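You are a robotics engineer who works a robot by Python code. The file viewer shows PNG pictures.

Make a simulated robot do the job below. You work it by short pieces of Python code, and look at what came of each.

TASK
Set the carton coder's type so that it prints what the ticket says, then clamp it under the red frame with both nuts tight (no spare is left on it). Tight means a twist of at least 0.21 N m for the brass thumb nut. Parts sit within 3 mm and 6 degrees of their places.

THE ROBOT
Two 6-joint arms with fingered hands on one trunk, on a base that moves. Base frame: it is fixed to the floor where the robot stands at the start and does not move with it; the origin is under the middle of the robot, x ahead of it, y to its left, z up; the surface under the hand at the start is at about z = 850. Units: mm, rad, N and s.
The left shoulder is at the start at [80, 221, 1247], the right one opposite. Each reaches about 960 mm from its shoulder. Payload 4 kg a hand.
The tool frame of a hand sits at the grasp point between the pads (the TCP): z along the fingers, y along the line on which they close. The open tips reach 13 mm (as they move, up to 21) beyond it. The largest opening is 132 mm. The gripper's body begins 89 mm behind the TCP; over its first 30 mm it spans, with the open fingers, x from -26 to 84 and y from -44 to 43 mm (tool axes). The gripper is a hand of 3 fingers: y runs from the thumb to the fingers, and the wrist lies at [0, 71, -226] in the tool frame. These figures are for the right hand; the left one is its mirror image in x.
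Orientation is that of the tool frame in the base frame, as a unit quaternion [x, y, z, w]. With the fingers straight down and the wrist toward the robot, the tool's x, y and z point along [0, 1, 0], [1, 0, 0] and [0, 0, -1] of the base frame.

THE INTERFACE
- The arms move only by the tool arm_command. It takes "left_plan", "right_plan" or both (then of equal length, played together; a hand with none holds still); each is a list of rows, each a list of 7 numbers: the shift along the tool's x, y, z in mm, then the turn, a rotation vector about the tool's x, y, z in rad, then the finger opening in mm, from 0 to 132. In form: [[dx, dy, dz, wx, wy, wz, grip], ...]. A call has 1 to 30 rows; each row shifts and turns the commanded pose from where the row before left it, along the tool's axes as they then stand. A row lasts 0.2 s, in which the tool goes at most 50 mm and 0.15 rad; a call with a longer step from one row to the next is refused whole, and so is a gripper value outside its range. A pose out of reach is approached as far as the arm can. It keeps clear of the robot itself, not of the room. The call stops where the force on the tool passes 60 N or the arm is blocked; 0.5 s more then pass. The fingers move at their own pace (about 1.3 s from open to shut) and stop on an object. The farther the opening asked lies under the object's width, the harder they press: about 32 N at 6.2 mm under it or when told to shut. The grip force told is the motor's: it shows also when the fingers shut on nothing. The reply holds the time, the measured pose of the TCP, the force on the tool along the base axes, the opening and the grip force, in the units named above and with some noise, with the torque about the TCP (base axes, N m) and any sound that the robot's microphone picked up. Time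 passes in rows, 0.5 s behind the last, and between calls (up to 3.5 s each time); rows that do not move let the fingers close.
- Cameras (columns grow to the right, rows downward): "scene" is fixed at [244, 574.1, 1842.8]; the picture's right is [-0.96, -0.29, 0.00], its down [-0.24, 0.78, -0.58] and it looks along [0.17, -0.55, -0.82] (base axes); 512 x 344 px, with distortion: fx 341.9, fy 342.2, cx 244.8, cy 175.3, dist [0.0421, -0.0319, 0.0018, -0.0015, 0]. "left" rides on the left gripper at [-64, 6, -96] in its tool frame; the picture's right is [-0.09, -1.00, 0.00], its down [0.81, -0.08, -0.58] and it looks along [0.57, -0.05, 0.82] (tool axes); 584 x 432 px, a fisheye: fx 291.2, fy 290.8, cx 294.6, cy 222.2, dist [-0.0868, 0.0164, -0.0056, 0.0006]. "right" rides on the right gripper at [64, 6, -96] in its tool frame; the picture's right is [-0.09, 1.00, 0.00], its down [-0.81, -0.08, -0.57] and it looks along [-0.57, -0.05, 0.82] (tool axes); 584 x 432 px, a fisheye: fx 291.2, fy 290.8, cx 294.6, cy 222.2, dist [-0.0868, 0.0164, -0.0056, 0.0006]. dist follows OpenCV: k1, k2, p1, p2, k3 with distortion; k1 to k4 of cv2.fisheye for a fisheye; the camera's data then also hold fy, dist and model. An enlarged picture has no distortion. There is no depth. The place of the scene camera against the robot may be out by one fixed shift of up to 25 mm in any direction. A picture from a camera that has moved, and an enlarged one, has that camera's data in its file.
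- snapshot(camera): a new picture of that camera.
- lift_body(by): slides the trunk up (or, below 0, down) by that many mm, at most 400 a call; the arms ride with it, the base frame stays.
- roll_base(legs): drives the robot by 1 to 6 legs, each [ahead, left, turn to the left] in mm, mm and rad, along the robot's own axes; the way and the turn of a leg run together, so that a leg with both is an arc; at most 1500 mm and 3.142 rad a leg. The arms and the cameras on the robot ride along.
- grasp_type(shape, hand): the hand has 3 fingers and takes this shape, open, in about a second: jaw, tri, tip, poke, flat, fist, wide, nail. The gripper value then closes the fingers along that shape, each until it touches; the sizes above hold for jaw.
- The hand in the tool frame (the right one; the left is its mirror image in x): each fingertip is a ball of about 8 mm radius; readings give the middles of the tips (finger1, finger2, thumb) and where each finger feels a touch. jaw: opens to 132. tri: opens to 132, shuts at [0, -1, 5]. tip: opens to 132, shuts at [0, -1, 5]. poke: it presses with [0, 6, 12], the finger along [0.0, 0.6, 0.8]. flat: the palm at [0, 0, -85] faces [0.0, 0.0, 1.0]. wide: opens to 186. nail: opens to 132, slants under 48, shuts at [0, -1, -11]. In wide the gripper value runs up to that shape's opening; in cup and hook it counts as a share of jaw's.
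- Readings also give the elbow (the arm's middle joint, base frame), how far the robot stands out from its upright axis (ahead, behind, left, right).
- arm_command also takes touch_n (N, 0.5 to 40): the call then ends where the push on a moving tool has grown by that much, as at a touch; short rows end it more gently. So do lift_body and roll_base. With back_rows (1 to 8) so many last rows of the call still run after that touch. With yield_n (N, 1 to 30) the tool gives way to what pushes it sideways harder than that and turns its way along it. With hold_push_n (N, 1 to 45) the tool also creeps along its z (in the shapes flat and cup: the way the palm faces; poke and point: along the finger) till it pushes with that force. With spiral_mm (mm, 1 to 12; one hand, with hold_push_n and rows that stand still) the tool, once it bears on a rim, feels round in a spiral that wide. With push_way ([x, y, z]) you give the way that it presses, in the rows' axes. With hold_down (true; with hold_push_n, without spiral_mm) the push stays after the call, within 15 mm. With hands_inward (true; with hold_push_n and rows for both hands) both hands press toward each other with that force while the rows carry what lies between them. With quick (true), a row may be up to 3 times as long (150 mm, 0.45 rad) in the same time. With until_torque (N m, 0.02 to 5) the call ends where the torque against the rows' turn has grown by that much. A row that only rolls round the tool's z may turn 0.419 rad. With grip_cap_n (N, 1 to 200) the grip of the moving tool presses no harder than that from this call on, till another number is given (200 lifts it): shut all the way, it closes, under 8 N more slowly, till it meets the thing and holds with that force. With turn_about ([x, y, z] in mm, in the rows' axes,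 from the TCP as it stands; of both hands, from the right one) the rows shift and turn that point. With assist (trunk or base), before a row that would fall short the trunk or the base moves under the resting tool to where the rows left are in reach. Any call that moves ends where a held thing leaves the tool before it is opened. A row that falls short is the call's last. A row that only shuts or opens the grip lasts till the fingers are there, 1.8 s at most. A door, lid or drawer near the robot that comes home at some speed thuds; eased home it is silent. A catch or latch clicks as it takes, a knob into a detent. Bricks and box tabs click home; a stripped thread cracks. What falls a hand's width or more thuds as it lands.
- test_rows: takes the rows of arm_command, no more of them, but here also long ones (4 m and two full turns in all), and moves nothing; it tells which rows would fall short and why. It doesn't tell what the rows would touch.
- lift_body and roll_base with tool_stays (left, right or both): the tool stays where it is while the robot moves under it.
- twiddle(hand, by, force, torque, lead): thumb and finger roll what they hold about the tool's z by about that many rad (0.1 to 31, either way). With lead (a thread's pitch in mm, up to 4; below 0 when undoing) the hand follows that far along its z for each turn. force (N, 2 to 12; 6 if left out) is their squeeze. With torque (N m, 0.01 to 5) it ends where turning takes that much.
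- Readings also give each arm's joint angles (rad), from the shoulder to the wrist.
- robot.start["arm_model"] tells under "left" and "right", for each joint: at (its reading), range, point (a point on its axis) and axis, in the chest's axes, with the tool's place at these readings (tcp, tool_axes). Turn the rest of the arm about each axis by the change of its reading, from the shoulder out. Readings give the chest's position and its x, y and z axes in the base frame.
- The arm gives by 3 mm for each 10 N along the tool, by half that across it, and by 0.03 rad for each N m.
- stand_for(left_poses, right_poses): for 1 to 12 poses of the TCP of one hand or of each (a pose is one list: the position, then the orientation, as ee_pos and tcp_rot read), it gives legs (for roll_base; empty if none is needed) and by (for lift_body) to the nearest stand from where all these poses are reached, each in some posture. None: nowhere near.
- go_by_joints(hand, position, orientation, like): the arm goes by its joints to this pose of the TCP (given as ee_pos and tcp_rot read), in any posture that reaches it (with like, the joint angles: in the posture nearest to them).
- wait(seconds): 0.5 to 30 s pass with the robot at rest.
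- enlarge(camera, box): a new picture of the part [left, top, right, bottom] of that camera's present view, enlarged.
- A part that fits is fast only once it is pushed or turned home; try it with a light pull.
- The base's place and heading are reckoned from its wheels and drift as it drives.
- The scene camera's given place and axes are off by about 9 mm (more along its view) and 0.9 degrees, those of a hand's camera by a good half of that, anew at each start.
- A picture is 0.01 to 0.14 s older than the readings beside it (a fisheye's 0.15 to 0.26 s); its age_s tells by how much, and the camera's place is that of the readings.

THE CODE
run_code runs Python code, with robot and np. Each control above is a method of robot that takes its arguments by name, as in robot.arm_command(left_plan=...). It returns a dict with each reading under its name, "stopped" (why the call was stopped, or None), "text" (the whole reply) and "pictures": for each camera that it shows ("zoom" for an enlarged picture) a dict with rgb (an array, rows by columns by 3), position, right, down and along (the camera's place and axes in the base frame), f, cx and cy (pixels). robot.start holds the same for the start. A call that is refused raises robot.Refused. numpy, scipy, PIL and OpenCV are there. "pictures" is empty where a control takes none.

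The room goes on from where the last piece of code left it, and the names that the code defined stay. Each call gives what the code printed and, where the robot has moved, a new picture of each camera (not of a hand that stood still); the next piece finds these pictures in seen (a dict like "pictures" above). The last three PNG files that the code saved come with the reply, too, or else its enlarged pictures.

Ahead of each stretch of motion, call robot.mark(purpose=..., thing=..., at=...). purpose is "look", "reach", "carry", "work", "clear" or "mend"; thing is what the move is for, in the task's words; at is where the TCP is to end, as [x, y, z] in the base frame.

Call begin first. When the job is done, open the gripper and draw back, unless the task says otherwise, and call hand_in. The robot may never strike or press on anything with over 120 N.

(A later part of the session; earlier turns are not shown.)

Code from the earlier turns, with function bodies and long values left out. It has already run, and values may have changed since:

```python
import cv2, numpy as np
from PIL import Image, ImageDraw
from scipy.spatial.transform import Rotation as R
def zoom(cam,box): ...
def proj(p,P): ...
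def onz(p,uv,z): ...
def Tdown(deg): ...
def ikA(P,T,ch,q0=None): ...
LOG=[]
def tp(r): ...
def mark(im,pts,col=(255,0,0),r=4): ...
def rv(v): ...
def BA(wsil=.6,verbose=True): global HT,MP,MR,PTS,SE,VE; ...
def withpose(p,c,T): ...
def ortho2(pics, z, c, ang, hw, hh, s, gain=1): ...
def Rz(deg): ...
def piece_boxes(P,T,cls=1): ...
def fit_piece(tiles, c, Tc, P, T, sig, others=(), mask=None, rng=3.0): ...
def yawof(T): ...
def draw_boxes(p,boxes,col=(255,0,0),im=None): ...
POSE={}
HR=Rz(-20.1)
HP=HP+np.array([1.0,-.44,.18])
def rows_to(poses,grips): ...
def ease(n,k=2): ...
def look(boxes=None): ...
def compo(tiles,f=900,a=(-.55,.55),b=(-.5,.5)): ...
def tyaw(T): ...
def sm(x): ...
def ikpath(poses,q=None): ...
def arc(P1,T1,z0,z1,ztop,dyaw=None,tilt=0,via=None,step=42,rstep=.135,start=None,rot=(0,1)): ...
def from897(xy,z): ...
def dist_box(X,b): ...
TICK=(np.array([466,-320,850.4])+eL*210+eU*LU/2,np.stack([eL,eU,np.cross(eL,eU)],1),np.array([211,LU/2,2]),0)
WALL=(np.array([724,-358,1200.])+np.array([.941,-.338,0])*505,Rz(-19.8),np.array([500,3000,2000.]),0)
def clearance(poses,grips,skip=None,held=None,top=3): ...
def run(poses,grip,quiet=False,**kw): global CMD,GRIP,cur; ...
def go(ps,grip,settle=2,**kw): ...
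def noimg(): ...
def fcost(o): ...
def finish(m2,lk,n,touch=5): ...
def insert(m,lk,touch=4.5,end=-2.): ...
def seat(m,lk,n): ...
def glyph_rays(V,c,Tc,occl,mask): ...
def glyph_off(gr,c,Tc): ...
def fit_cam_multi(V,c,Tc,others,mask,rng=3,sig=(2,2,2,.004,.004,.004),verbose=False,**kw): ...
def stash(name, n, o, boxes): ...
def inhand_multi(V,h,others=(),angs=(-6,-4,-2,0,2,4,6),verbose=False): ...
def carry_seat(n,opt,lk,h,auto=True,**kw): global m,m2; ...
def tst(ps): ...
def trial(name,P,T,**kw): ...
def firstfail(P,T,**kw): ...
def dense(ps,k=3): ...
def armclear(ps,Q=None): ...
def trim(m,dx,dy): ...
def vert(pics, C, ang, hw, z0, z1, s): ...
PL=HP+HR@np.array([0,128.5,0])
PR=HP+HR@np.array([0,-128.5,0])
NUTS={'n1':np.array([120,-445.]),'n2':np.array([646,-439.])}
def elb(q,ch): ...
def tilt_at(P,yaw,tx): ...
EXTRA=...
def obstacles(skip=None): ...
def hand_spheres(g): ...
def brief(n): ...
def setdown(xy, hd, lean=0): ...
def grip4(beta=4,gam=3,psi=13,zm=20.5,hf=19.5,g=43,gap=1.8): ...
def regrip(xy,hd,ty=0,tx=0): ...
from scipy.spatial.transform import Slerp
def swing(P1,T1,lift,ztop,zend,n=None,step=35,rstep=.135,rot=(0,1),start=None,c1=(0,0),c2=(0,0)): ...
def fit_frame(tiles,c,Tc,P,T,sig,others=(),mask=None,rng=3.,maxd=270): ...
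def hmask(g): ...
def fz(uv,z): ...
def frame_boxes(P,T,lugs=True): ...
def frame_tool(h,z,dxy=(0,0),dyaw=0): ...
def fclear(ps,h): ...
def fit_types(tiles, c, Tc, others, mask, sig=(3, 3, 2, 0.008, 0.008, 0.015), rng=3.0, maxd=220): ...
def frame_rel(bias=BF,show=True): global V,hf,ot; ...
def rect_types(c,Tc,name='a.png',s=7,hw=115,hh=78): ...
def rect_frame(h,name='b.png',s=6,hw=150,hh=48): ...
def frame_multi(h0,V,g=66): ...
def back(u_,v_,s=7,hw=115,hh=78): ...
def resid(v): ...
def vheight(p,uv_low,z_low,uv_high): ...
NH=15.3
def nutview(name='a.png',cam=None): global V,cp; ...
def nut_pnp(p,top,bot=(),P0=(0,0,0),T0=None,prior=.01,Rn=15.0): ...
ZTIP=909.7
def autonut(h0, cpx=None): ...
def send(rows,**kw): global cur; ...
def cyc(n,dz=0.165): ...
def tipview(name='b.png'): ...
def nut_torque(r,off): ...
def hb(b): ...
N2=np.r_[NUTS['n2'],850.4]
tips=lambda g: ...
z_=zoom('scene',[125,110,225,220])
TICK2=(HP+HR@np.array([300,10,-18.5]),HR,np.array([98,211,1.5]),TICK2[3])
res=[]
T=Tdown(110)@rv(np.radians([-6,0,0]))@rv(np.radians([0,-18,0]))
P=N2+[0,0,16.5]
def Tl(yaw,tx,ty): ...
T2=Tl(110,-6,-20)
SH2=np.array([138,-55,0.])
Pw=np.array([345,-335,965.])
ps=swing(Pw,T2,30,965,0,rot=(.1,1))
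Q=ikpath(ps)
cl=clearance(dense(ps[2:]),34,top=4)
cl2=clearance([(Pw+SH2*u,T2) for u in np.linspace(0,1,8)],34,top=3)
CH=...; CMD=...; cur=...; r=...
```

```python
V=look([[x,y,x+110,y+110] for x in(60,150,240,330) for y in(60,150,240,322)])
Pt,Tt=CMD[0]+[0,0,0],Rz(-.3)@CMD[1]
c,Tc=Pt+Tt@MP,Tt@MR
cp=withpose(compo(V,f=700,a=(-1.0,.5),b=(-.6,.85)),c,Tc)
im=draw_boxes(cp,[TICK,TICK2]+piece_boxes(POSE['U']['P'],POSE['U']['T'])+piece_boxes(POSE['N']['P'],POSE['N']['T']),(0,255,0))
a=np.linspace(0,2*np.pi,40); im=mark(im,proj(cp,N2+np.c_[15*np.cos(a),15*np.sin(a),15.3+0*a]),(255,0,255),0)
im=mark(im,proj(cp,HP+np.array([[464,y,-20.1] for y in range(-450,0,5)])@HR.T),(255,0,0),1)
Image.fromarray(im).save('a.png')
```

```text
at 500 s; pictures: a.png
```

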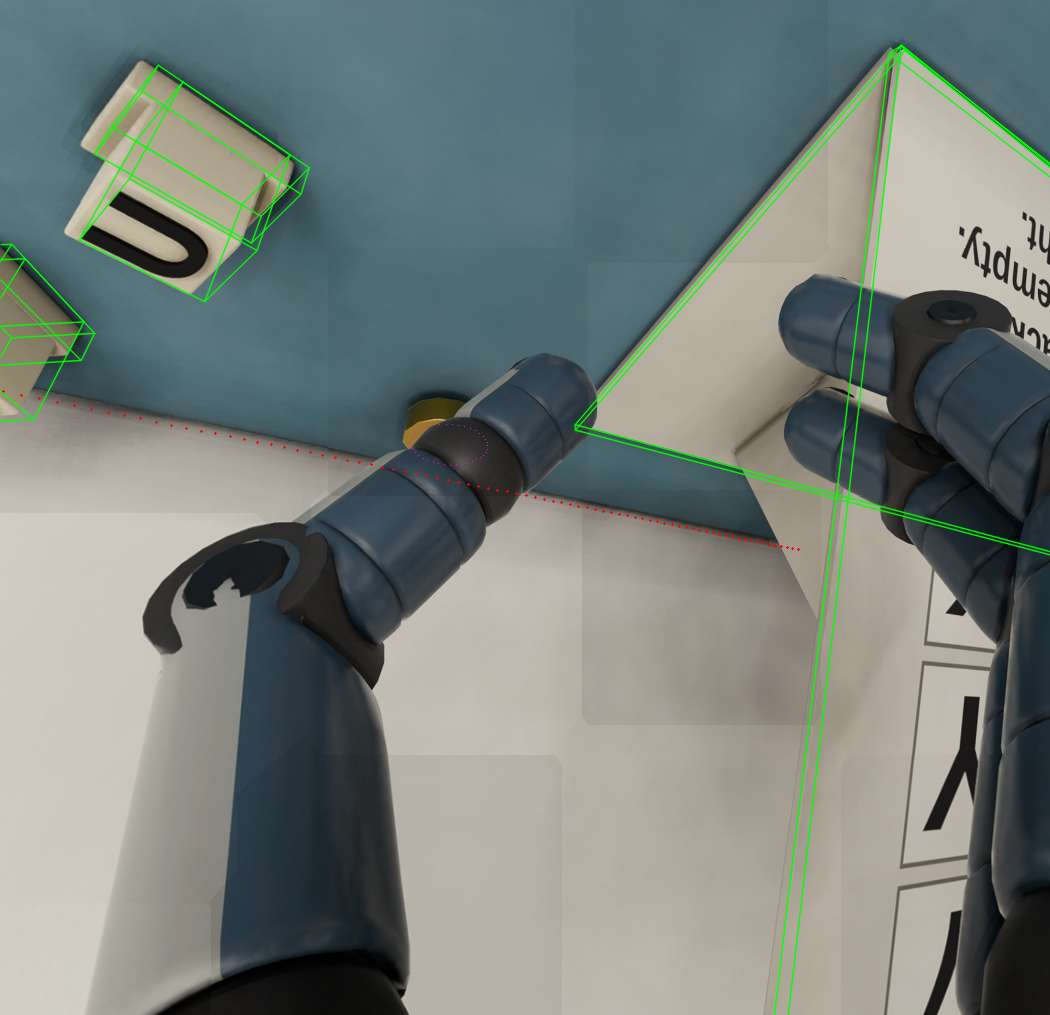

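```python
oU=fit_piece(V,c,Tc,POSE['U']['P']+[-2,-3,0],POSE['U']['T'],(4,4,2,.002,.002,.05),rng=4); print(oU['P']-POSE['U']['P'],oU['inl'])
print('ticket corner',HR.T@(onz(cp,(893,48),850.4)-HP),'edge',HR.T@(onz(cp,(640,513),850.4)-HP),HR.T@(onz(cp,(200,425),850.4)-HP),'nut near bottom',HR.T@(onz(cp,(436,398),854.4)-HP),'nut near top',HR.T@(onz(cp,(434,420),865.6)-HP))
N2=np.r_[NUTS['n2'],850.4]+[-2,-2.5,0]
def nut_grip(N,T,g=32,low=8.7):
    hz=(tips(22)@T.T)[:,2]; hzo=(tips(g)@T.T)[:,2]; P=N-T@[0,1.3,4.3]; P[2]=N[2]+low-min(hz.min(),hzo.min()); return P,P[2]+hz-N[2]
T2=Tl(110,-6,-20); Pg,hs_=nut_grip(N2,T2); print(Pg,hs_)
Ph=Pg-T2[:,2]*28+HR@[-4,-8,0]
ps=swing(Ph,T2,0,955,0,step=32,c1=(HR@[50,-35,0])[:2],c2=(HR@[-35,-35,0])[:2])
Q=ikpath(ps); cl=clearance(dense(ps),34,top=5); print(len(ps),Q[:,7].min(),tst(ps),cl,armclear(ps))
print(clearance([(Pg,T2)],34,top=4),armclear([(Pg,T2)]))
if 'every' in tst(ps) and min(x[1] for x in cl)>9:
    r=go(ps,34,settle=3)
    V=look([[x,y,x+110,y+110] for x in(190,280) for y in(95,185,290)])
    c,Tc=CMD[0]+CMD[1]@MP,CMD[1]@MR
    cp=withpose(compo(V,f=1200,a=(-.35,.3),b=(-.42,.45)),c,Tc); Image.fromarray((255*(cp['rgb']/255.)**.7).astype(np.uint8)).save('a.png')
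```

```text
[-1.984 -2.608  0.875] 0.9930555555555556
ticket corner [ 203.849 -202.24   -20.08 ] edge [ 458.589 -130.044  -20.08 ] [ 459.79  -335.942  -20.08 ] nut near bottom [ 399.853 -261.766  -16.08 ] nut near top [ 399.494 -261.747   -4.88 ]
[ 643.205 -443.615  865.784] [ 8.7   17.068  9.981]
7 0.6100360848142434 every row is in reach [('nut2', 18.8), ('wall', 23.5), ('ticket', 31.9), ('U', 49.3), ('N', 50.3)] {'ticket': 29.8, 'wall': 92.9}
[('nut2', -3.2), ('ticket', 13.5), ('wall', 13.9), ('U', 31.9)] {'ticket': 8.7, 'wall': 83.3}
t 501.9 stop: None pos [ 626.  -460.5  892.8] off [-2.641 -4.887  0.849] rot [ -1.  -6. -13.] F [0.0, -0.1, 0.0] w 35.3 g 0.0
at 502 s; pictures: scene, right, a.png
```

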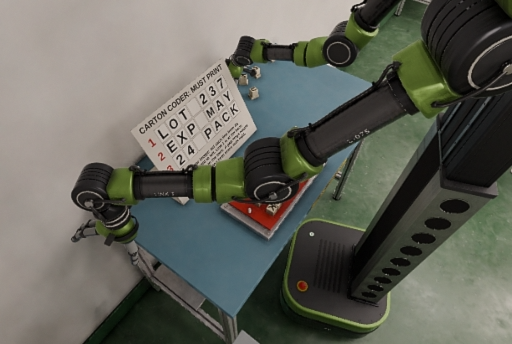

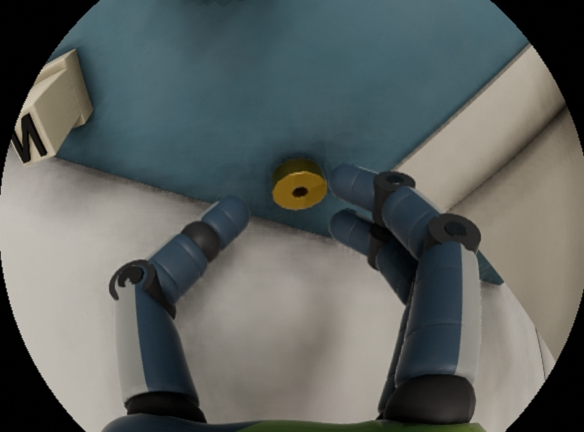

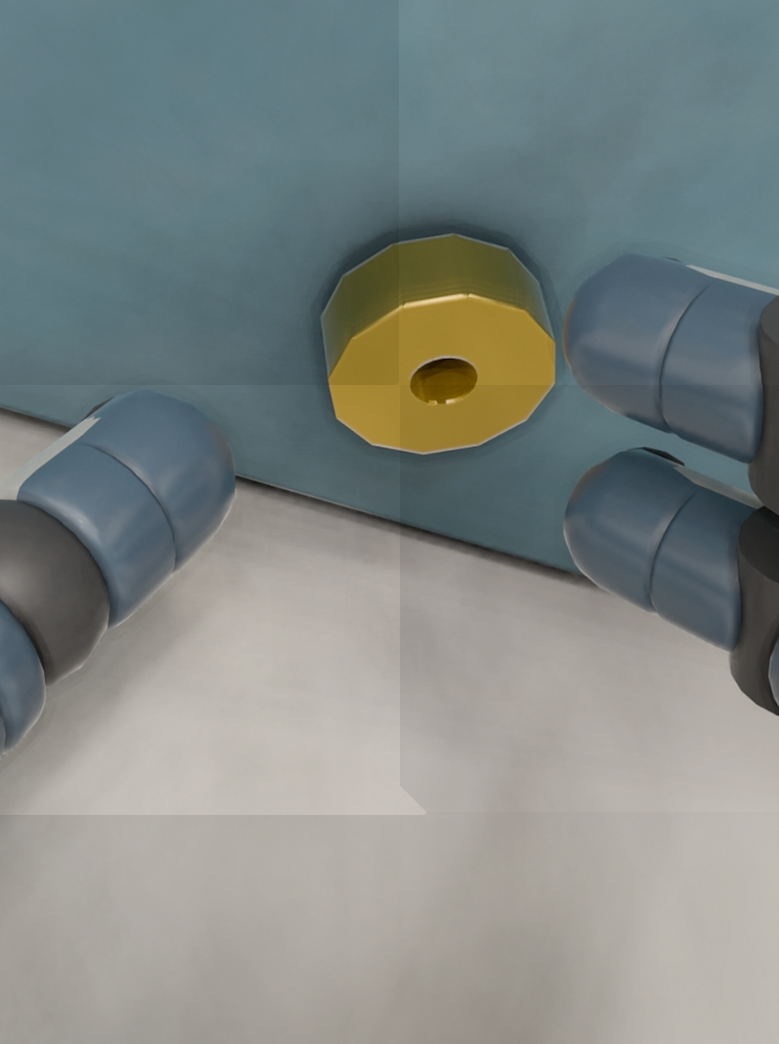

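```python
hw_=nut_pnp(cp,[(404,303),(469,294),(524,308),(554,342),(555,385),(529,420),(482,445),(425,454),(372,445),(336,420),(329,381),(352,337)],[(394,244),(454,234),(507,247),(345,275),(321,316)],P0=N2+[0,0,15.3],T0=np.eye(3),prior=.003)
print(hw_,HR.T@(hw_['P']-HP)); zb=hw_['P'][2]-15.3
for u_ in[(10,410),(240,478),(420,531),(575,576)]: print(HR.T@(onz(cp,u_,zb)-HP))
z_=zoom('scene',[200,20,290,110]); im=draw_boxes(z_,[TICK],(0,255,0))
S=hand_spheres(34); X=CMD[0]+S[:,:3]@CMD[1].T
for x,s in zip(X,S):
    if s[2]<-100:
        uv=proj(z_,x); rr=s[3]*z_['f']/((x-z_['position'])@z_['along']); cv2.circle(im,(int(uv[0]),int(uv[1])),int(rr),(255,0,255),1)
Image.fromarray(im).save('b.png'); Image.fromarray(z_['rgb']).save('a.png')
```

```text
{'P': array([ 643.493, -442.226,  864.226]), 'T': array([[ 1.   , -0.   , -0.005],
       [-0.   ,  1.   , -0.001],
       [ 0.005,  0.001,  1.   ]]), 'a': np.float64(0.6191364544666214), 'hh': np.float64(11.324860676653964), 'rms': np.float64(1.2321415293210838), 'w': array([ 0.061, -0.258])} [ 412.512 -254.419   -6.254]
[ 458.307 -294.842  -21.554]
[ 458.454 -258.236  -21.554]
[ 458.542 -223.08   -21.554]
[ 458.457 -186.794  -21.554]
at 502 s; pictures: b.png, a.png
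```

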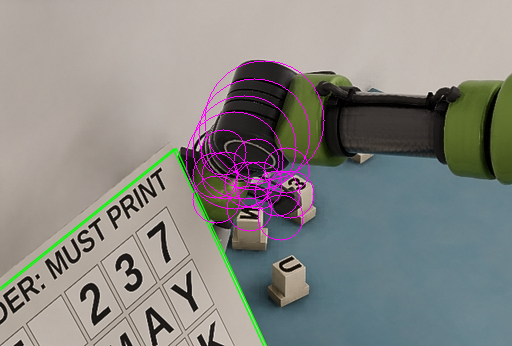

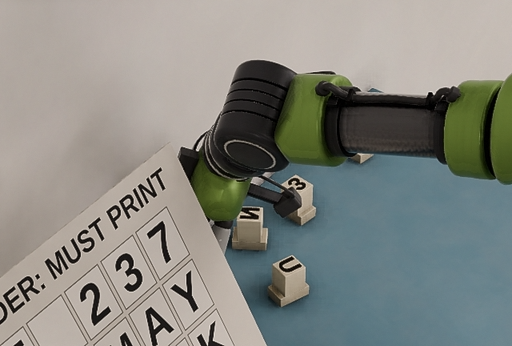

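```python
zr=zoom('scene',[220,35,262,77]); Image.fromarray((255*(zr['rgb']/255.)**.6).astype(np.uint8)).save('a.png')
zl=zoom('scene',[65,175,150,260]); Image.fromarray((255*(zl['rgb']/255.)**.6).astype(np.uint8)).save('b.png')
print(zr['rgb'].shape,zl['rgb'].shape)
ims=[];OB=[]
for r_ in LOG[::-1]:
    if 'scene' in r_.get('pictures',{}) and r_['time_s'] in(342.7,328.3,315.9,348.3,301.5,310.5):
        p=r_['pictures']['scene']; P_,T_=tp(r_); uv=proj(p,P_+T_@[0,10,-130]).astype(int)
        ims.append(np.array(Image.fromarray((255*(p['rgb'][max(uv[1]-30,0):uv[1]+30,uv[0]-30:uv[0]+30]/255.)**.6).astype(np.uint8)).resize((480,480),Image.BICUBIC))); OB.append((r_['time_s'],p,P_,T_,uv-30)); print(r_['time_s'],tyaw(T_),uv-30)
if ims:
    while len(ims)%3: ims.append(ims[0]*0)
    Image.fromarray(np.vstack([np.hstack(ims[i:i+3]) for i in range(0,len(ims),3)])).save('c.png')
```

```text
(346, 512, 3) (346, 512, 3)
at 502 s; pictures: a.png, b.png
```

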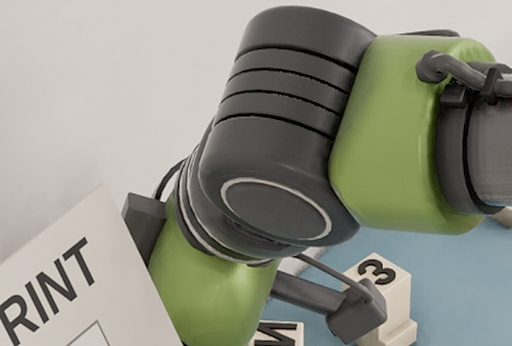

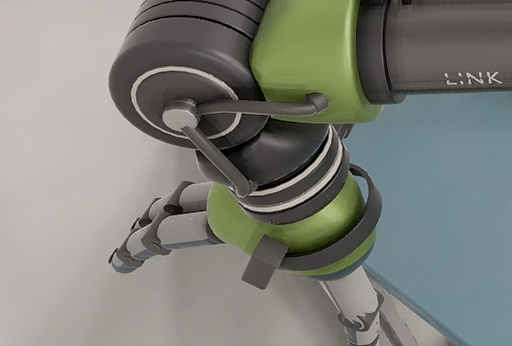

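```python
N2=np.array([643.2,-442.3,849.3]); T2=Tl(110,-5,-19); Pg,hs_=nut_grip(N2,T2,low=8.6); print(Pg,hs_,clearance([(Pg,T2)],33,skip='nut2',top=2),armclear([(Pg,T2)]))
P0,T0=CMD; A=Pg-T2[:,2]*10
ps=[(P0+(A-P0)*u,T2) for u in(.3,.65,1)]+[(A+(Pg-A)*u,T2) for u in(.5,.85,1,1,1)]
r=run(ps,33,touch_n=3)
print(cur['right_fingertips'],cur.get('right_touch'))
nutview(cam=(CMD[0]+CMD[1]@MP,CMD[1]@MR))
```

```text
[ 642.449 -444.329  864.755] [ 8.6   16.579 10.364] [('ticket', 9.2), ('wall', 14.3)] {'ticket': 4.5, 'wall': 83.6}
t 504.2 stop: stopped in row 7 (right hand): touch pos [ 641.9 -449.4  866. ] off [-0.549 -5.071  1.245] rot [  1.  -5. -15.] F [-0.8, 0.0, 1.0] w 33.7 g 0.1
[[12.4, 23.5, 5.2], [-12.2, 25.1, 4.7], [-0.3, -25.2, 4.2]] [None, None, [4.9, -27.0, 14.0]]
at 504 s; pictures: scene, right, a.png
```

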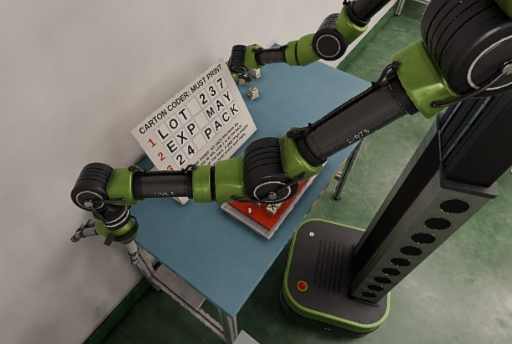

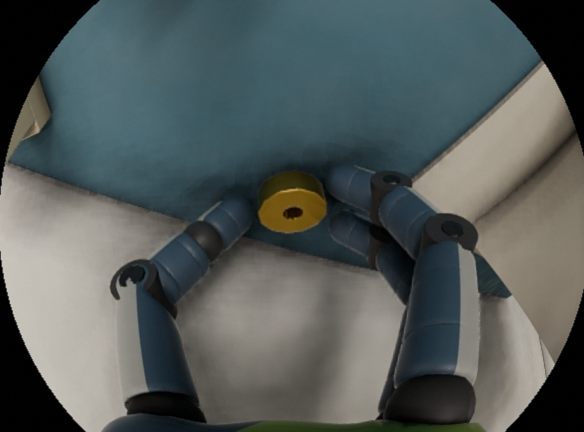

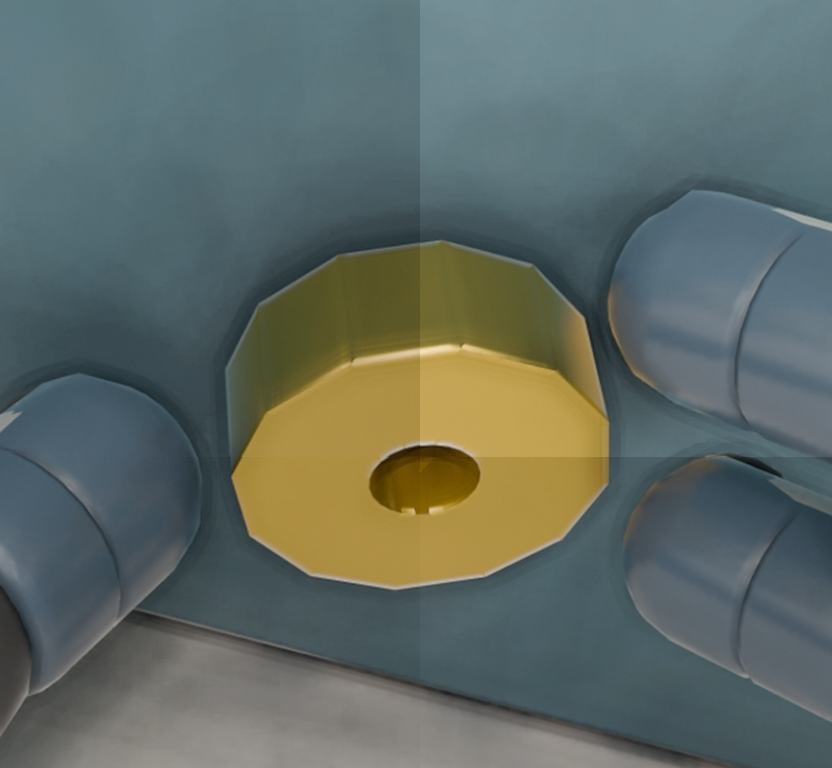

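```python
ch=withpose(cp,MP,MR); Tnh=CMD[1].T
hn=nut_pnp(ch,[(353,360),(463,347),(557,372),(609,421),(608,483),(561,540),(484,577),(395,589),(310,575),(249,536),(232,478),(267,412)],[(339,255),(441,241),(533,266),(257,305),(225,372)],T0=Tnh,prior=.005)
print(hn); tq=np.round((np.array([[12.3,24.5,4.8],[-12.3,24.5,4.8],[0,-25.3,3.8]])-hn['P'])@hn['T'],1); print(tq)
if tq[:,2].max()<2.6 and abs(hn['P'][0])<3.5:
    r=run([CMD],0,grip_cap_n=9)
    print(cur['right_fingertips'],cur.get('right_touch'))
    nutview()
```

```text
{'P': array([-0.448,  1.372,  2.032]), 'T': array([[-0.898, -0.297, -0.324],
       [-0.342,  0.935,  0.092],
       [ 0.276,  0.193, -0.942]]), 'a': np.float64(0.08969099375498607), 'hh': np.float64(11.203324824255095), 'rms': np.float64(0.9431329229206622), 'w': array([ 0.265, -0.009])}
[[-18.6  18.4  -4.6]
 [  3.5  25.7   3.4]
 [  9.2 -24.7  -4.3]]
at 504 s; pictures: none, as the robot has not moved
```

```python
Nc=CMD[0]+CMD[1]@hn['P']; Nc[2]-=15.3; print(Nc,HR.T@(Nc-HP))
res=[]
for dx in(-30,-40,-50,-60):
    for dy in(-10,-20,-30):
        for yaw in(110,120,130,140,150,160):
            N=Nc+HR@[dx,dy,0]; T=Tdown(yaw); P=N+[0,0,15.2]-T@[0,1,0]
            cl=clearance([(P,T),(P+[0,0,30],T)],36,skip='nut2',top=1)[0]; q,mg=ikA(P,T,CH); ac=armclear([(P,T)])['ticket']
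            res.append((min(cl[1],ac+10,18)-np.hypot(dx,dy)*.05-abs(yaw-110)*.02,dx,dy,yaw,cl,ac,round(mg,2)))
for r_ in sorted(res,key=lambda r:-r[0])[:8]: print(r_)
```

```text
[ 642.948 -442.528  847.806] [ 412.103 -254.89   -22.674]
(np.float64(14.76393202250021), -40, -20, 160, ('ticket', 21.6), 20.4, np.float64(0.16))
(np.float64(14.7), -40, -30, 150, ('ticket', 22.2), 18.1, np.float64(0.46))
(np.float64(14.5), -40, -30, 160, ('U', 23.8), 29.7, np.float64(0.12))
(np.float64(14.307417596432748), -50, -20, 160, ('ticket', 22.1), 24.3, np.float64(0.15))
(np.float64(14.28452405257735), -50, -30, 150, ('ticket', 23.1), 22.0, np.float64(0.45))
(np.float64(14.08452405257735), -50, -30, 160, ('U', 21.4), 33.1, np.float64(0.12))
(np.float64(13.845898033750315), -60, -30, 150, ('ticket', 24.4), 26.6, np.float64(0.45))
(np.float64(13.83772233983162), -60, -20, 160, ('ticket', 23.5), 28.8, np.float64(0.16))
at 504 s; pictures: none, as the robot has not moved
```

```python
Nt=Nc+HR@[-40,-30,0]; P0,T0=CMD; P0=P0+[0,0,.6]
ps=[]
for u in ease(7,1):
    Z=Rz(25*float(sm(np.clip((u-.25)/.75,0,1)))); ps.append((Nc+(Nt-Nc)*u+Z@(P0-Nc),Z@T0))
print(clearance(dense(ps),24,skip='nut2',top=3),armclear(ps),tst(ps),np.linalg.norm(np.array(rows_to(ps,[0]*7))[:,3:6],axis=1).max())
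robot.mark(purpose='carry',thing='second brass thumb nut',at=ps[-1][0].tolist())
r=run([(P0,T0)],0,grip_cap_n=5,quiet=True); r=run([(P0,T0)],0); print(cur['right_fingertips'],cur.get('right_touch'))
if cur['right_gripper_width']>17:
    r=go(ps,0,settle=1); print(cur['right_fingertips'],cur.get('right_touch'))
nutview()
```

```text
[('ticket', 10.1), ('wall', 15.9), ('U', 31.4)] {'ticket': 7.4, 'wall': 89.6} every row is in reach 0.14125435647142043
t 505.9 stop: None pos [ 641.2 -450.1  867.7] off [-1.249 -5.771  2.345] rot [  3.  -5. -12.] F [-0.3, 0.4, 0.1] w 21.4 g 4.1
[[12.4, 20.1, 6.0], [-11.8, 19.3, 5.2], [0.0, -18.8, 3.6]] [[8.8, 14.2, 6.3], [-9.6, 13.4, 6.7], [0.1, -12.5, 5.0]]
t 507.8 stop: None pos [ 594.5 -461.6  868.8] off [-0.883 -2.803  3.445] rot [  0.  -5. -17.] F [-0.7, -0.2, -0.3] w 21.1 g 4.7
[[12.4, 20.1, 6.0], [-11.8, 19.3, 5.2], [0.0, -18.8, 3.6]] [[8.7, 14.1, 6.4], [-8.1, 15.0, 7.9], [-0.4, -12.0, 4.6]]
at 508 s; pictures: scene, right, a.png
```

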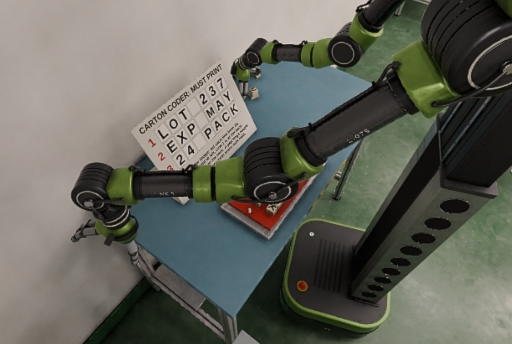

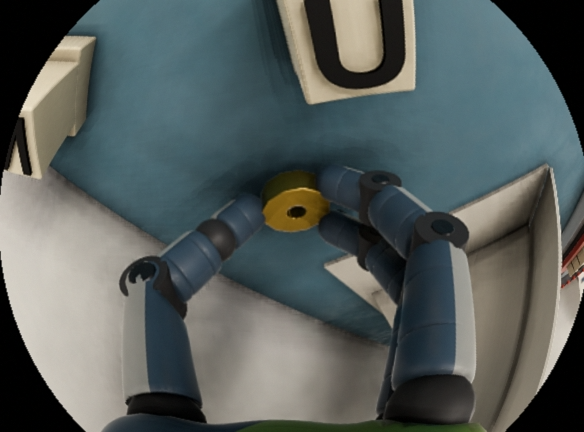

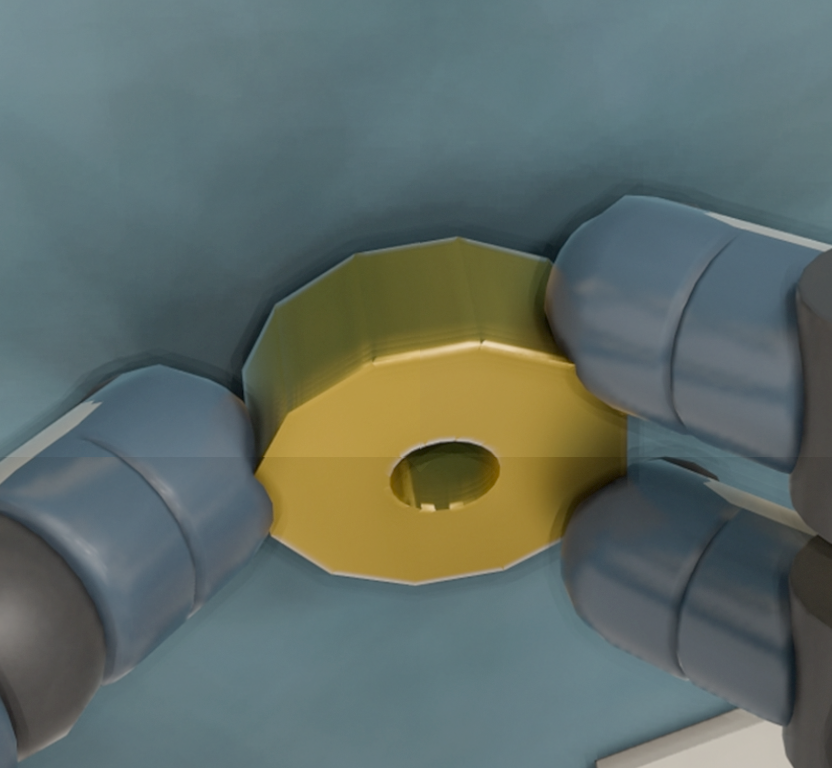

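```python
ch=withpose(cp,MP,MR)
hn=nut_pnp(ch,[(373,360),(481,343),(575,362),(626,475),(505,570),(416,584),(331,572),(255,473),(289,410)],[(357,254),(459,237),(552,260),(274,305),(244,375)],T0=CMD[1].T,prior=.05); print(hn)
r=run([(CMD[0]-[0,0,z],CMD[1]) for z in(1.2,2.4,3.6,4.8)],0,touch_n=1.5)
print(cur.get('right_touch'))
Ntop=CMD[0]+CMD[1]@hn['P']; print(Ntop)
T3=Tdown(150); P3=Ntop+[0,0,-0.4]-T3@[-.3,1.0,0]
sl=Slerp([0,1],R.from_matrix([CMD[1],T3])); tipc=np.array([0,1,4.5]); a0=CMD[0]+CMD[1]@tipc; a1=P3+T3@tipc
ps=[]
for w in ease(6,1):
    T=sl(float(min(w,1))).as_matrix(); ps.append((a0+(a1-a0)*w+[0,0,1.5*np.sin(np.pi*w)]-T@tipc,T))
print(clearance(dense(ps),36,skip='nut2',top=3),armclear(ps),tst(ps),a1-a0)
if 'every' in tst(ps):
    robot.mark(purpose='reach',thing='second brass thumb nut',at=P3.tolist())
    r=go([CMD]+ps,35,settle=2); print(cur.get('right_touch'))
    nutview()
```

```text
{'P': array([-0.532,  2.978,  2.731]), 'T': array([[-0.688, -0.647, -0.328],
       [-0.708,  0.699,  0.106],
       [ 0.161,  0.305, -0.939]]), 'a': np.float64(0.021404466536264054), 'hh': np.float64(10.995660743122768), 'rms': np.float64(1.1599623117669748), 'w': array([1.124, 0.215])}
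t 508.9 stop: stopped in row 3 (right hand): touch pos [ 594.5 -461.7  868.6] off [-0.883 -2.903  8.045] rot [  1.  -2. -15.] F [0.4, 0.5, 0.4] w 21.2 g 4.6
[[8.6, 13.9, 6.1], [-9.5, 14.0, 8.1], [0.3, -11.6, 4.7]]
[ 594.121 -455.567  866.46 ]
[('ticket', 22.1), ('wall', 26.3), ('U', 30.9)] {'ticket': 18.2, 'wall': 106.6} every row is in reach [-1.481  0.968 -2.888]
t 511.6 stop: None pos [ 592.5 -460.9  865.4] off [-2.337 -4.573 -0.66 ] rot [  0.  -4. -14.] F [0.5, -0.2, 0.3] w 34.5 g 0.1
None
at 512 s; pictures: scene, right, a.png
```

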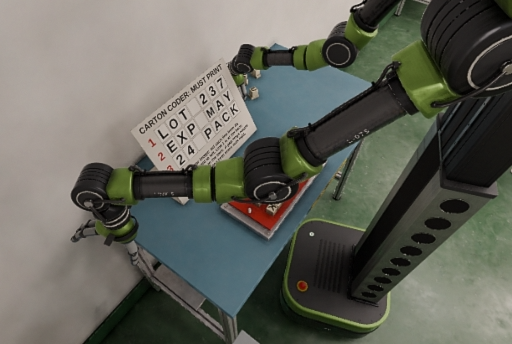

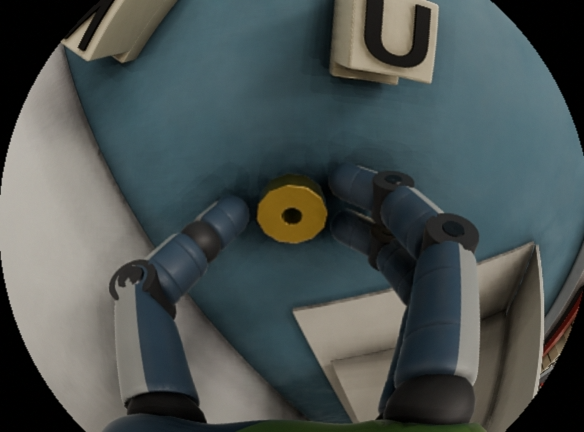

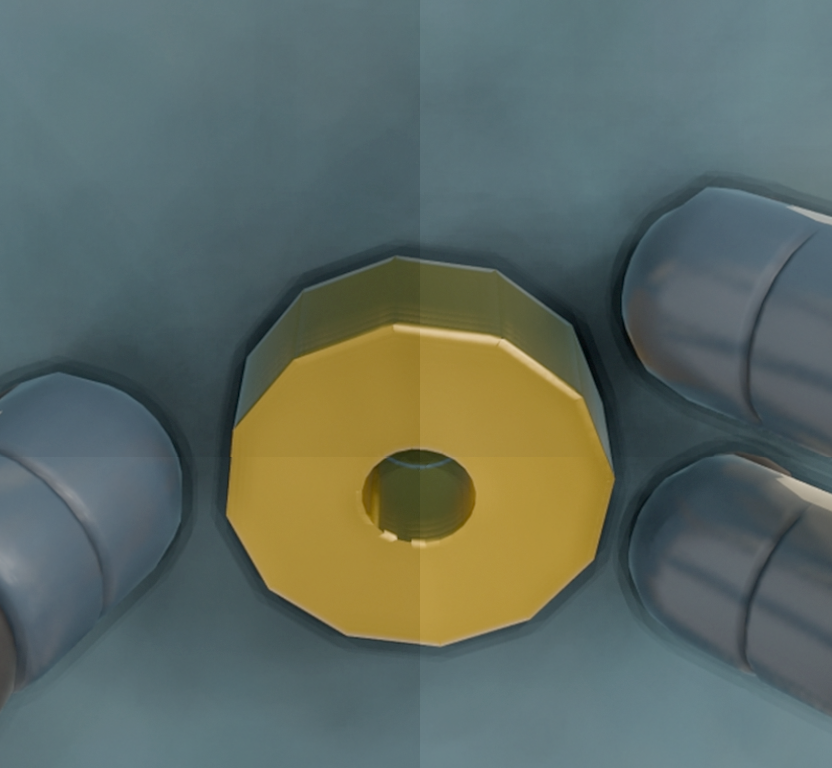

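```python
r=run([CMD],0,grip_cap_n=10); print(cur['right_fingertips'],cur.get('right_touch'))
nutview(); hn=autonut(dict(P=np.array([-.8,1.2,.5]))); print(hn)
EXTRA.pop('nut2',None)
BL=np.array([-2.,-2.2,0.5])
Ts=Tdown(163); Ps=np.r_[PL[:2],ZTIP+NH+10]-Ts@np.array([-.7,1.3,0])
ps=arc(Ps-BL,Ts,900,950,975,c1=(HR@[-300,-60,0])[:2],c2=(HR@[-30,-120,0])[:2],slow=1.5,step=42,ztop2=985)
Q=ikpath(ps); print(len(ps),Q[:,7].min(),tst(ps),clearance(dense(ps[1:]),24,top=5),armclear(ps))
print(np.round([np.r_[(HR.T@(p-HP))[:2],p[2]] for p,_ in ps]).tolist())
```

```text
t 513.6 stop: None pos [ 592.7 -459.7  866.5] off [-2.137 -3.373  0.44 ] rot [ -1.  -5. -14.] F [0.5, 0.9, 0.3] w 20.3 g 6.9
[[12.7, 18.3, 5.9], [-12.1, 19.4, 5.1], [-0.1, -19.7, 4.7]] [[7.2, 14.9, 6.4], [-7.5, 14.2, 4.5], [0.6, -12.0, 3.6]]
{'P': array([-0.762,  1.73 , -0.077]), 'a': np.float64(28.403787686330304), 's': np.float64(49.2)}
20 0.33643251387198303 every row is in reach [('posts', 6.6), ('Y', 19.4), ('ticket', 22.6), ('U', 26.5), ('frame', 27.1)] {'ticket': 21.0, 'wall': 106.7}
[[372.0, -284.0, 878.0], [370.0, -285.0, 901.0], [333.0, -290.0, 910.0], [295.0, -291.0, 919.0], [258.0, -287.0, 928.0], [221.0, -278.0, 936.0], [186.0, -263.0, 944.0], [153.0, -243.0, 951.0], [123.0, -219.0, 957.0], [96.0, -190.0, 961.0], [72.0, -158.0, 965.0], [51.0, -123.0, 968.0], [34.0, -87.0, 969.0], [20.0, -49.0, 969.0], [9.0, -10.0, 968.0], [1.0, 30.0, 966.0], [-2.0, 69.0, 962.0], [-1.0, 108.0, 955.0], [2.0, 131.0, 943.0], [2.0, 131.0, 934.0]]
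at 514 s; pictures: scene, right, a.png
```

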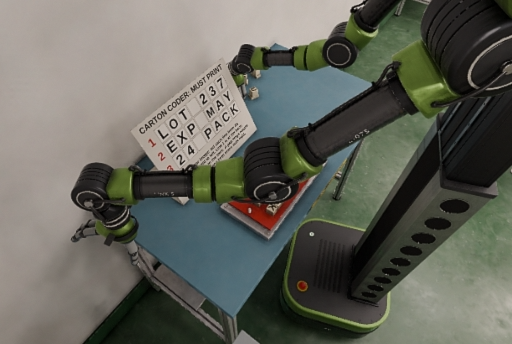

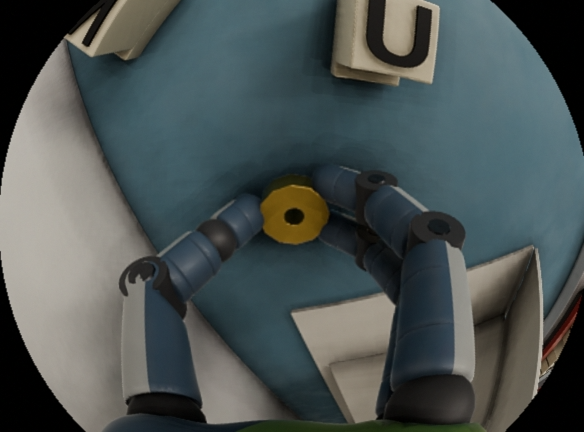

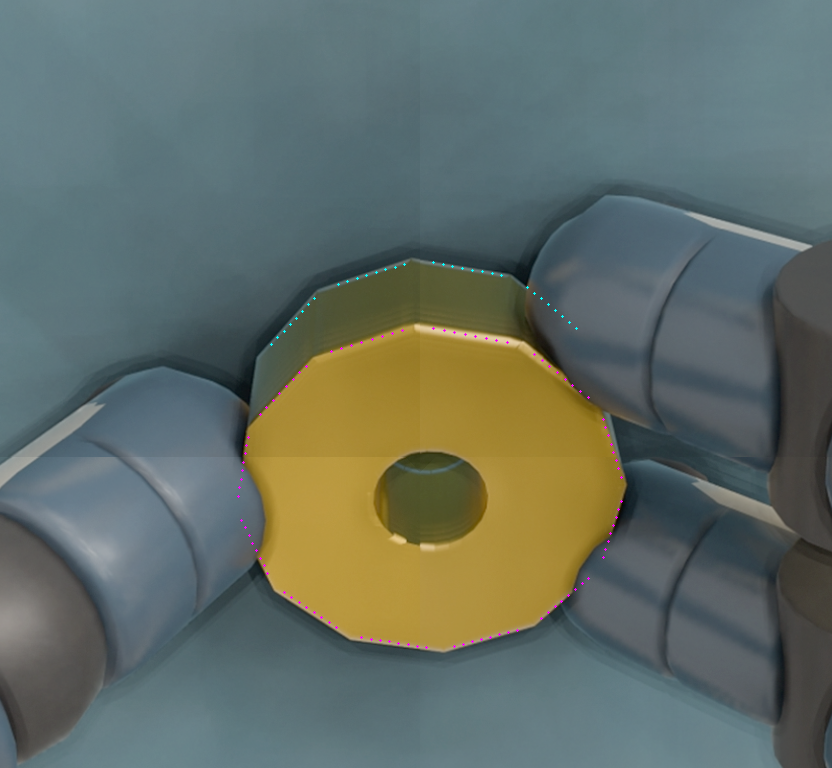

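```python
robot.mark(purpose='carry',thing='second brass thumb nut',at=(Ps-[0,0,25]).tolist())
r=go(ps,0,settle=3)
print(cur['right_fingertips'],cur.get('right_touch'))
V=look([[x,y,x+100,y+100] for x in(200,285) for y in(40,120,200)])
Pt,Tt=CMD[0]+BL,CMD[1]
cp=withpose(compo(V,f=1500,a=(-.27,.25),b=(-.5,0.15)),Pt+Tt@MP,Tt@MR)
im=(255*(cp['rgb']/255.)**.7).astype(np.uint8)
Image.fromarray(mark(im,proj(cp,np.array([[PL[0],PL[1],z] for z in(890.5,895,900,905,909.7)])),(255,0,255),1)).save('a.png')
Vw=look([[x,y,x+110,y+110] for x in(130,240,350) for y in(0,100,200)])
pp=[withpose(p,Pt+Tt@MP,Tt@MR) for p in Vw]
s=7;hw=50;hh=100; C=HP+HR@[0,128.5,0]
im=np.ascontiguousarray(ortho2(pp,890.4,C,yawof(HR),hw,hh,s,1.3))
for y in(12.7,0,-29.5): im[::3,int(round((hw-y)*s))]=(255,255,0)
for x in(-88.2,0,88.2): im[int(round((hh-x)*s)),::3]=(255,255,0)
Image.fromarray(im).save('b.png')
```

```text
t 519.0 stop: None pos [395.1  58.9 933.6] off [ 4.362 -1.385 -0.9  ] rot [ -0.  -3. -11.] F [-0.2, 0.0, -0.9] w 19.9 g 6.8
[[12.7, 18.3, 5.9], [-12.3, 17.6, 5.0], [-0.1, -19.7, 4.7]] [[6.4, 13.5, 5.5], [-7.9, 13.9, 4.6], [1.1, -12.9, 3.7]]
at 519 s; pictures: scene, right, a.png, b.png
```

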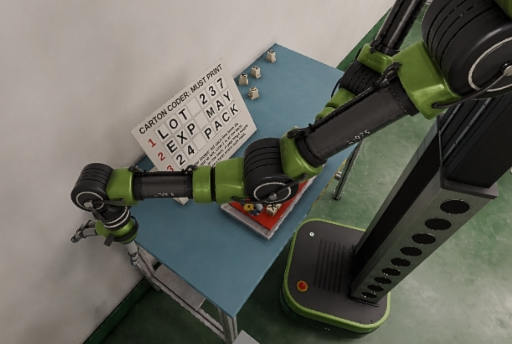

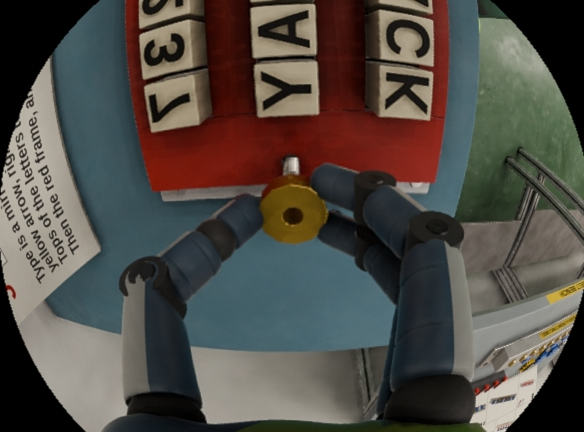

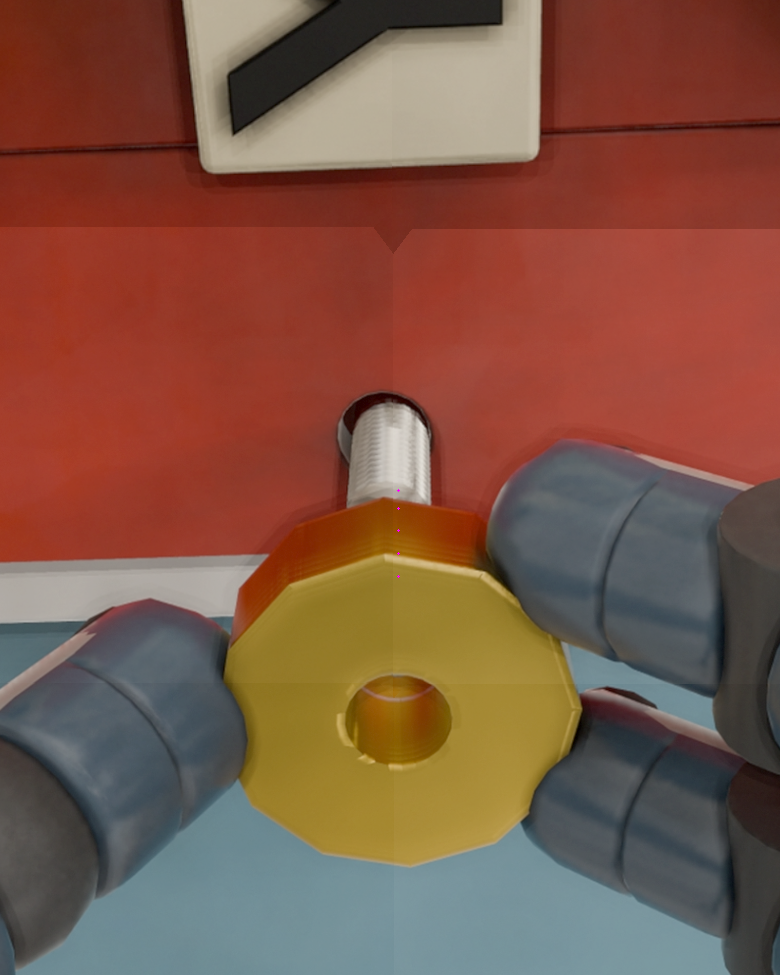

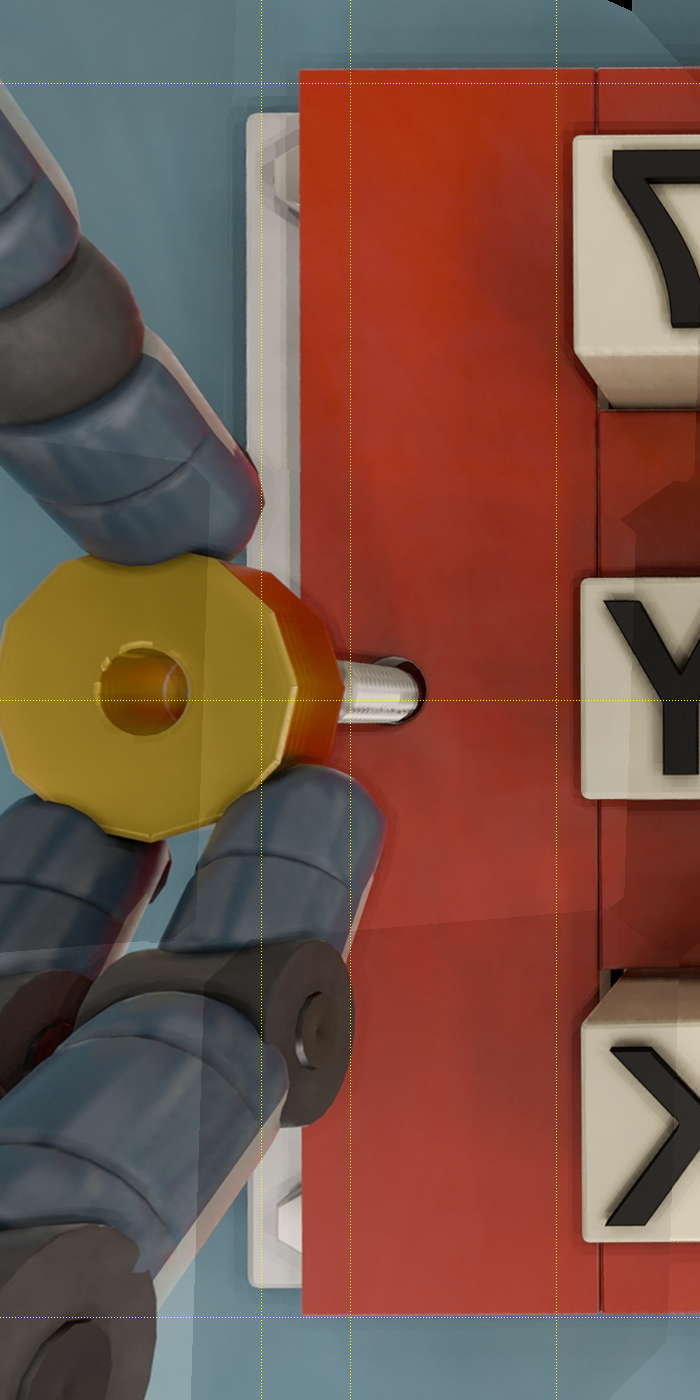

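```python
ch=withpose(cp,MP,MR)
hn=nut_pnp(ch,[(385,556),(485,572),(581,710),(499,843),(411,866),(321,853),(251,805),(226,667),(292,585)],[(385,498),(477,511),(298,524),(241,579)])
print(hn); dz=1.3
for nm,u_,z in[('stud L',(351,440),892),('stud R',(429,440),892),('stud L top',(347,500),907),('stud R top',(431,500),907),('hole near',(384,392),890.4),('hole L',(337,436),890.4),('hole R',(433,436),890.4),('chamfer near',(388,486),908.3),('Y far top',(372,167),910.3),('frame end',(200,556),890.4)]:
    print(nm,np.round((onz(cp,u_,z+dz)-HP)@HR,2))
print('nut',np.round((Pt+Tt@(hn['P']+hn['T']@[0,0,-NH])-HP)@HR,2),np.degrees((HR.T@Tt@hn['T'])[:2,2]))
z_=zoom('right',[277,150,307,180]); Image.fromarray(z_['rgb']).save('a.png')
```

```text
{'P': array([-0.317,  1.433, -0.685]), 'T': array([[ 0.   , -1.   ,  0.008],
       [-1.   ,  0.   ,  0.012],
       [-0.012, -0.008, -1.   ]]), 'a': np.float64(-0.016839744665903406), 'hh': np.float64(11.921330436997458), 'rms': np.float64(3.0858071930616733), 'w': array([ 0.708, -0.468])}
stud L [  4.65 121.45  22.82]
stud R [ -3.3  121.7   22.82]
stud L top [  4.58 120.97  37.82]
stud R top [ -3.28 121.22  37.82]
hole near [  1.12 117.07  21.22]
hole L [  6.15 121.65  21.22]
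hole R [ -3.73 121.97  21.22]
chamfer near [  0.65 119.06  39.12]
Y far top [ 0.82 90.34 41.12]
frame end [ 21.77 134.98  21.22]
nut [  0.07 128.24  49.91] [-0.681 -0.505]
at 519 s; pictures: a.png
```

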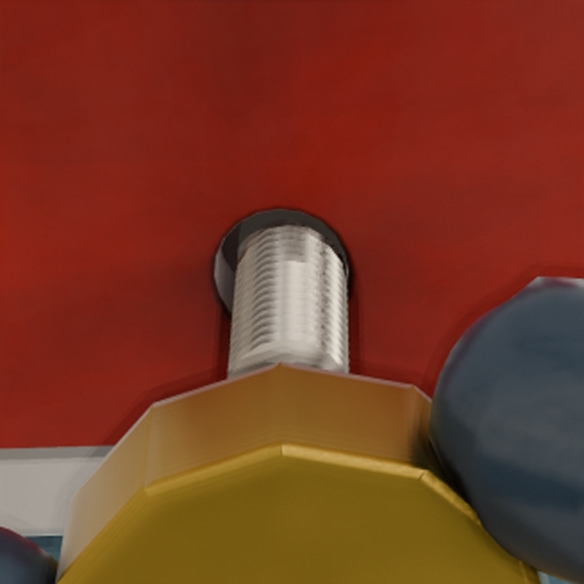

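```python
P1=CMD[0]+HR@np.array([.65,-5.4,0]); zc0=CMD[0][2]
r=run([(CMD[0]+(P1-CMD[0])*.7-[0,0,1.5],CMD[1])]+[(P1-[0,0,z],CMD[1]) for z in(4,6.5,9,12,15,18,20.5,22,23.5,25,26.5)],0,touch_n=2.2)
print('gap over frame',28.7-(zc0-CMD[0][2]),cur['right_moment'],cur['right_fingertips'],cur.get('right_touch'))
nutview(); z_a=tipview()
```

```text
t 520.8 stop: stopped in row 6 (right hand): touch pos [394.6  53.6 923.7] off [ 5.107 -1.39  15.7  ] rot [ -0.  -3. -11.] F [0.0, -0.6, -0.2] w 19.7 g 9.9
gap over frame 17.900000000000045 [0.01, 0.0, 0.01] [[12.0, 17.1, 4.6], [-12.5, 17.6, 3.8], [-0.6, -19.2, 5.4]] [[6.9, 13.0, 5.3], [-8.5, 12.5, 4.8], [0.8, -13.4, 3.5]]
at 521 s; pictures: scene, right, a.png, b.png
```

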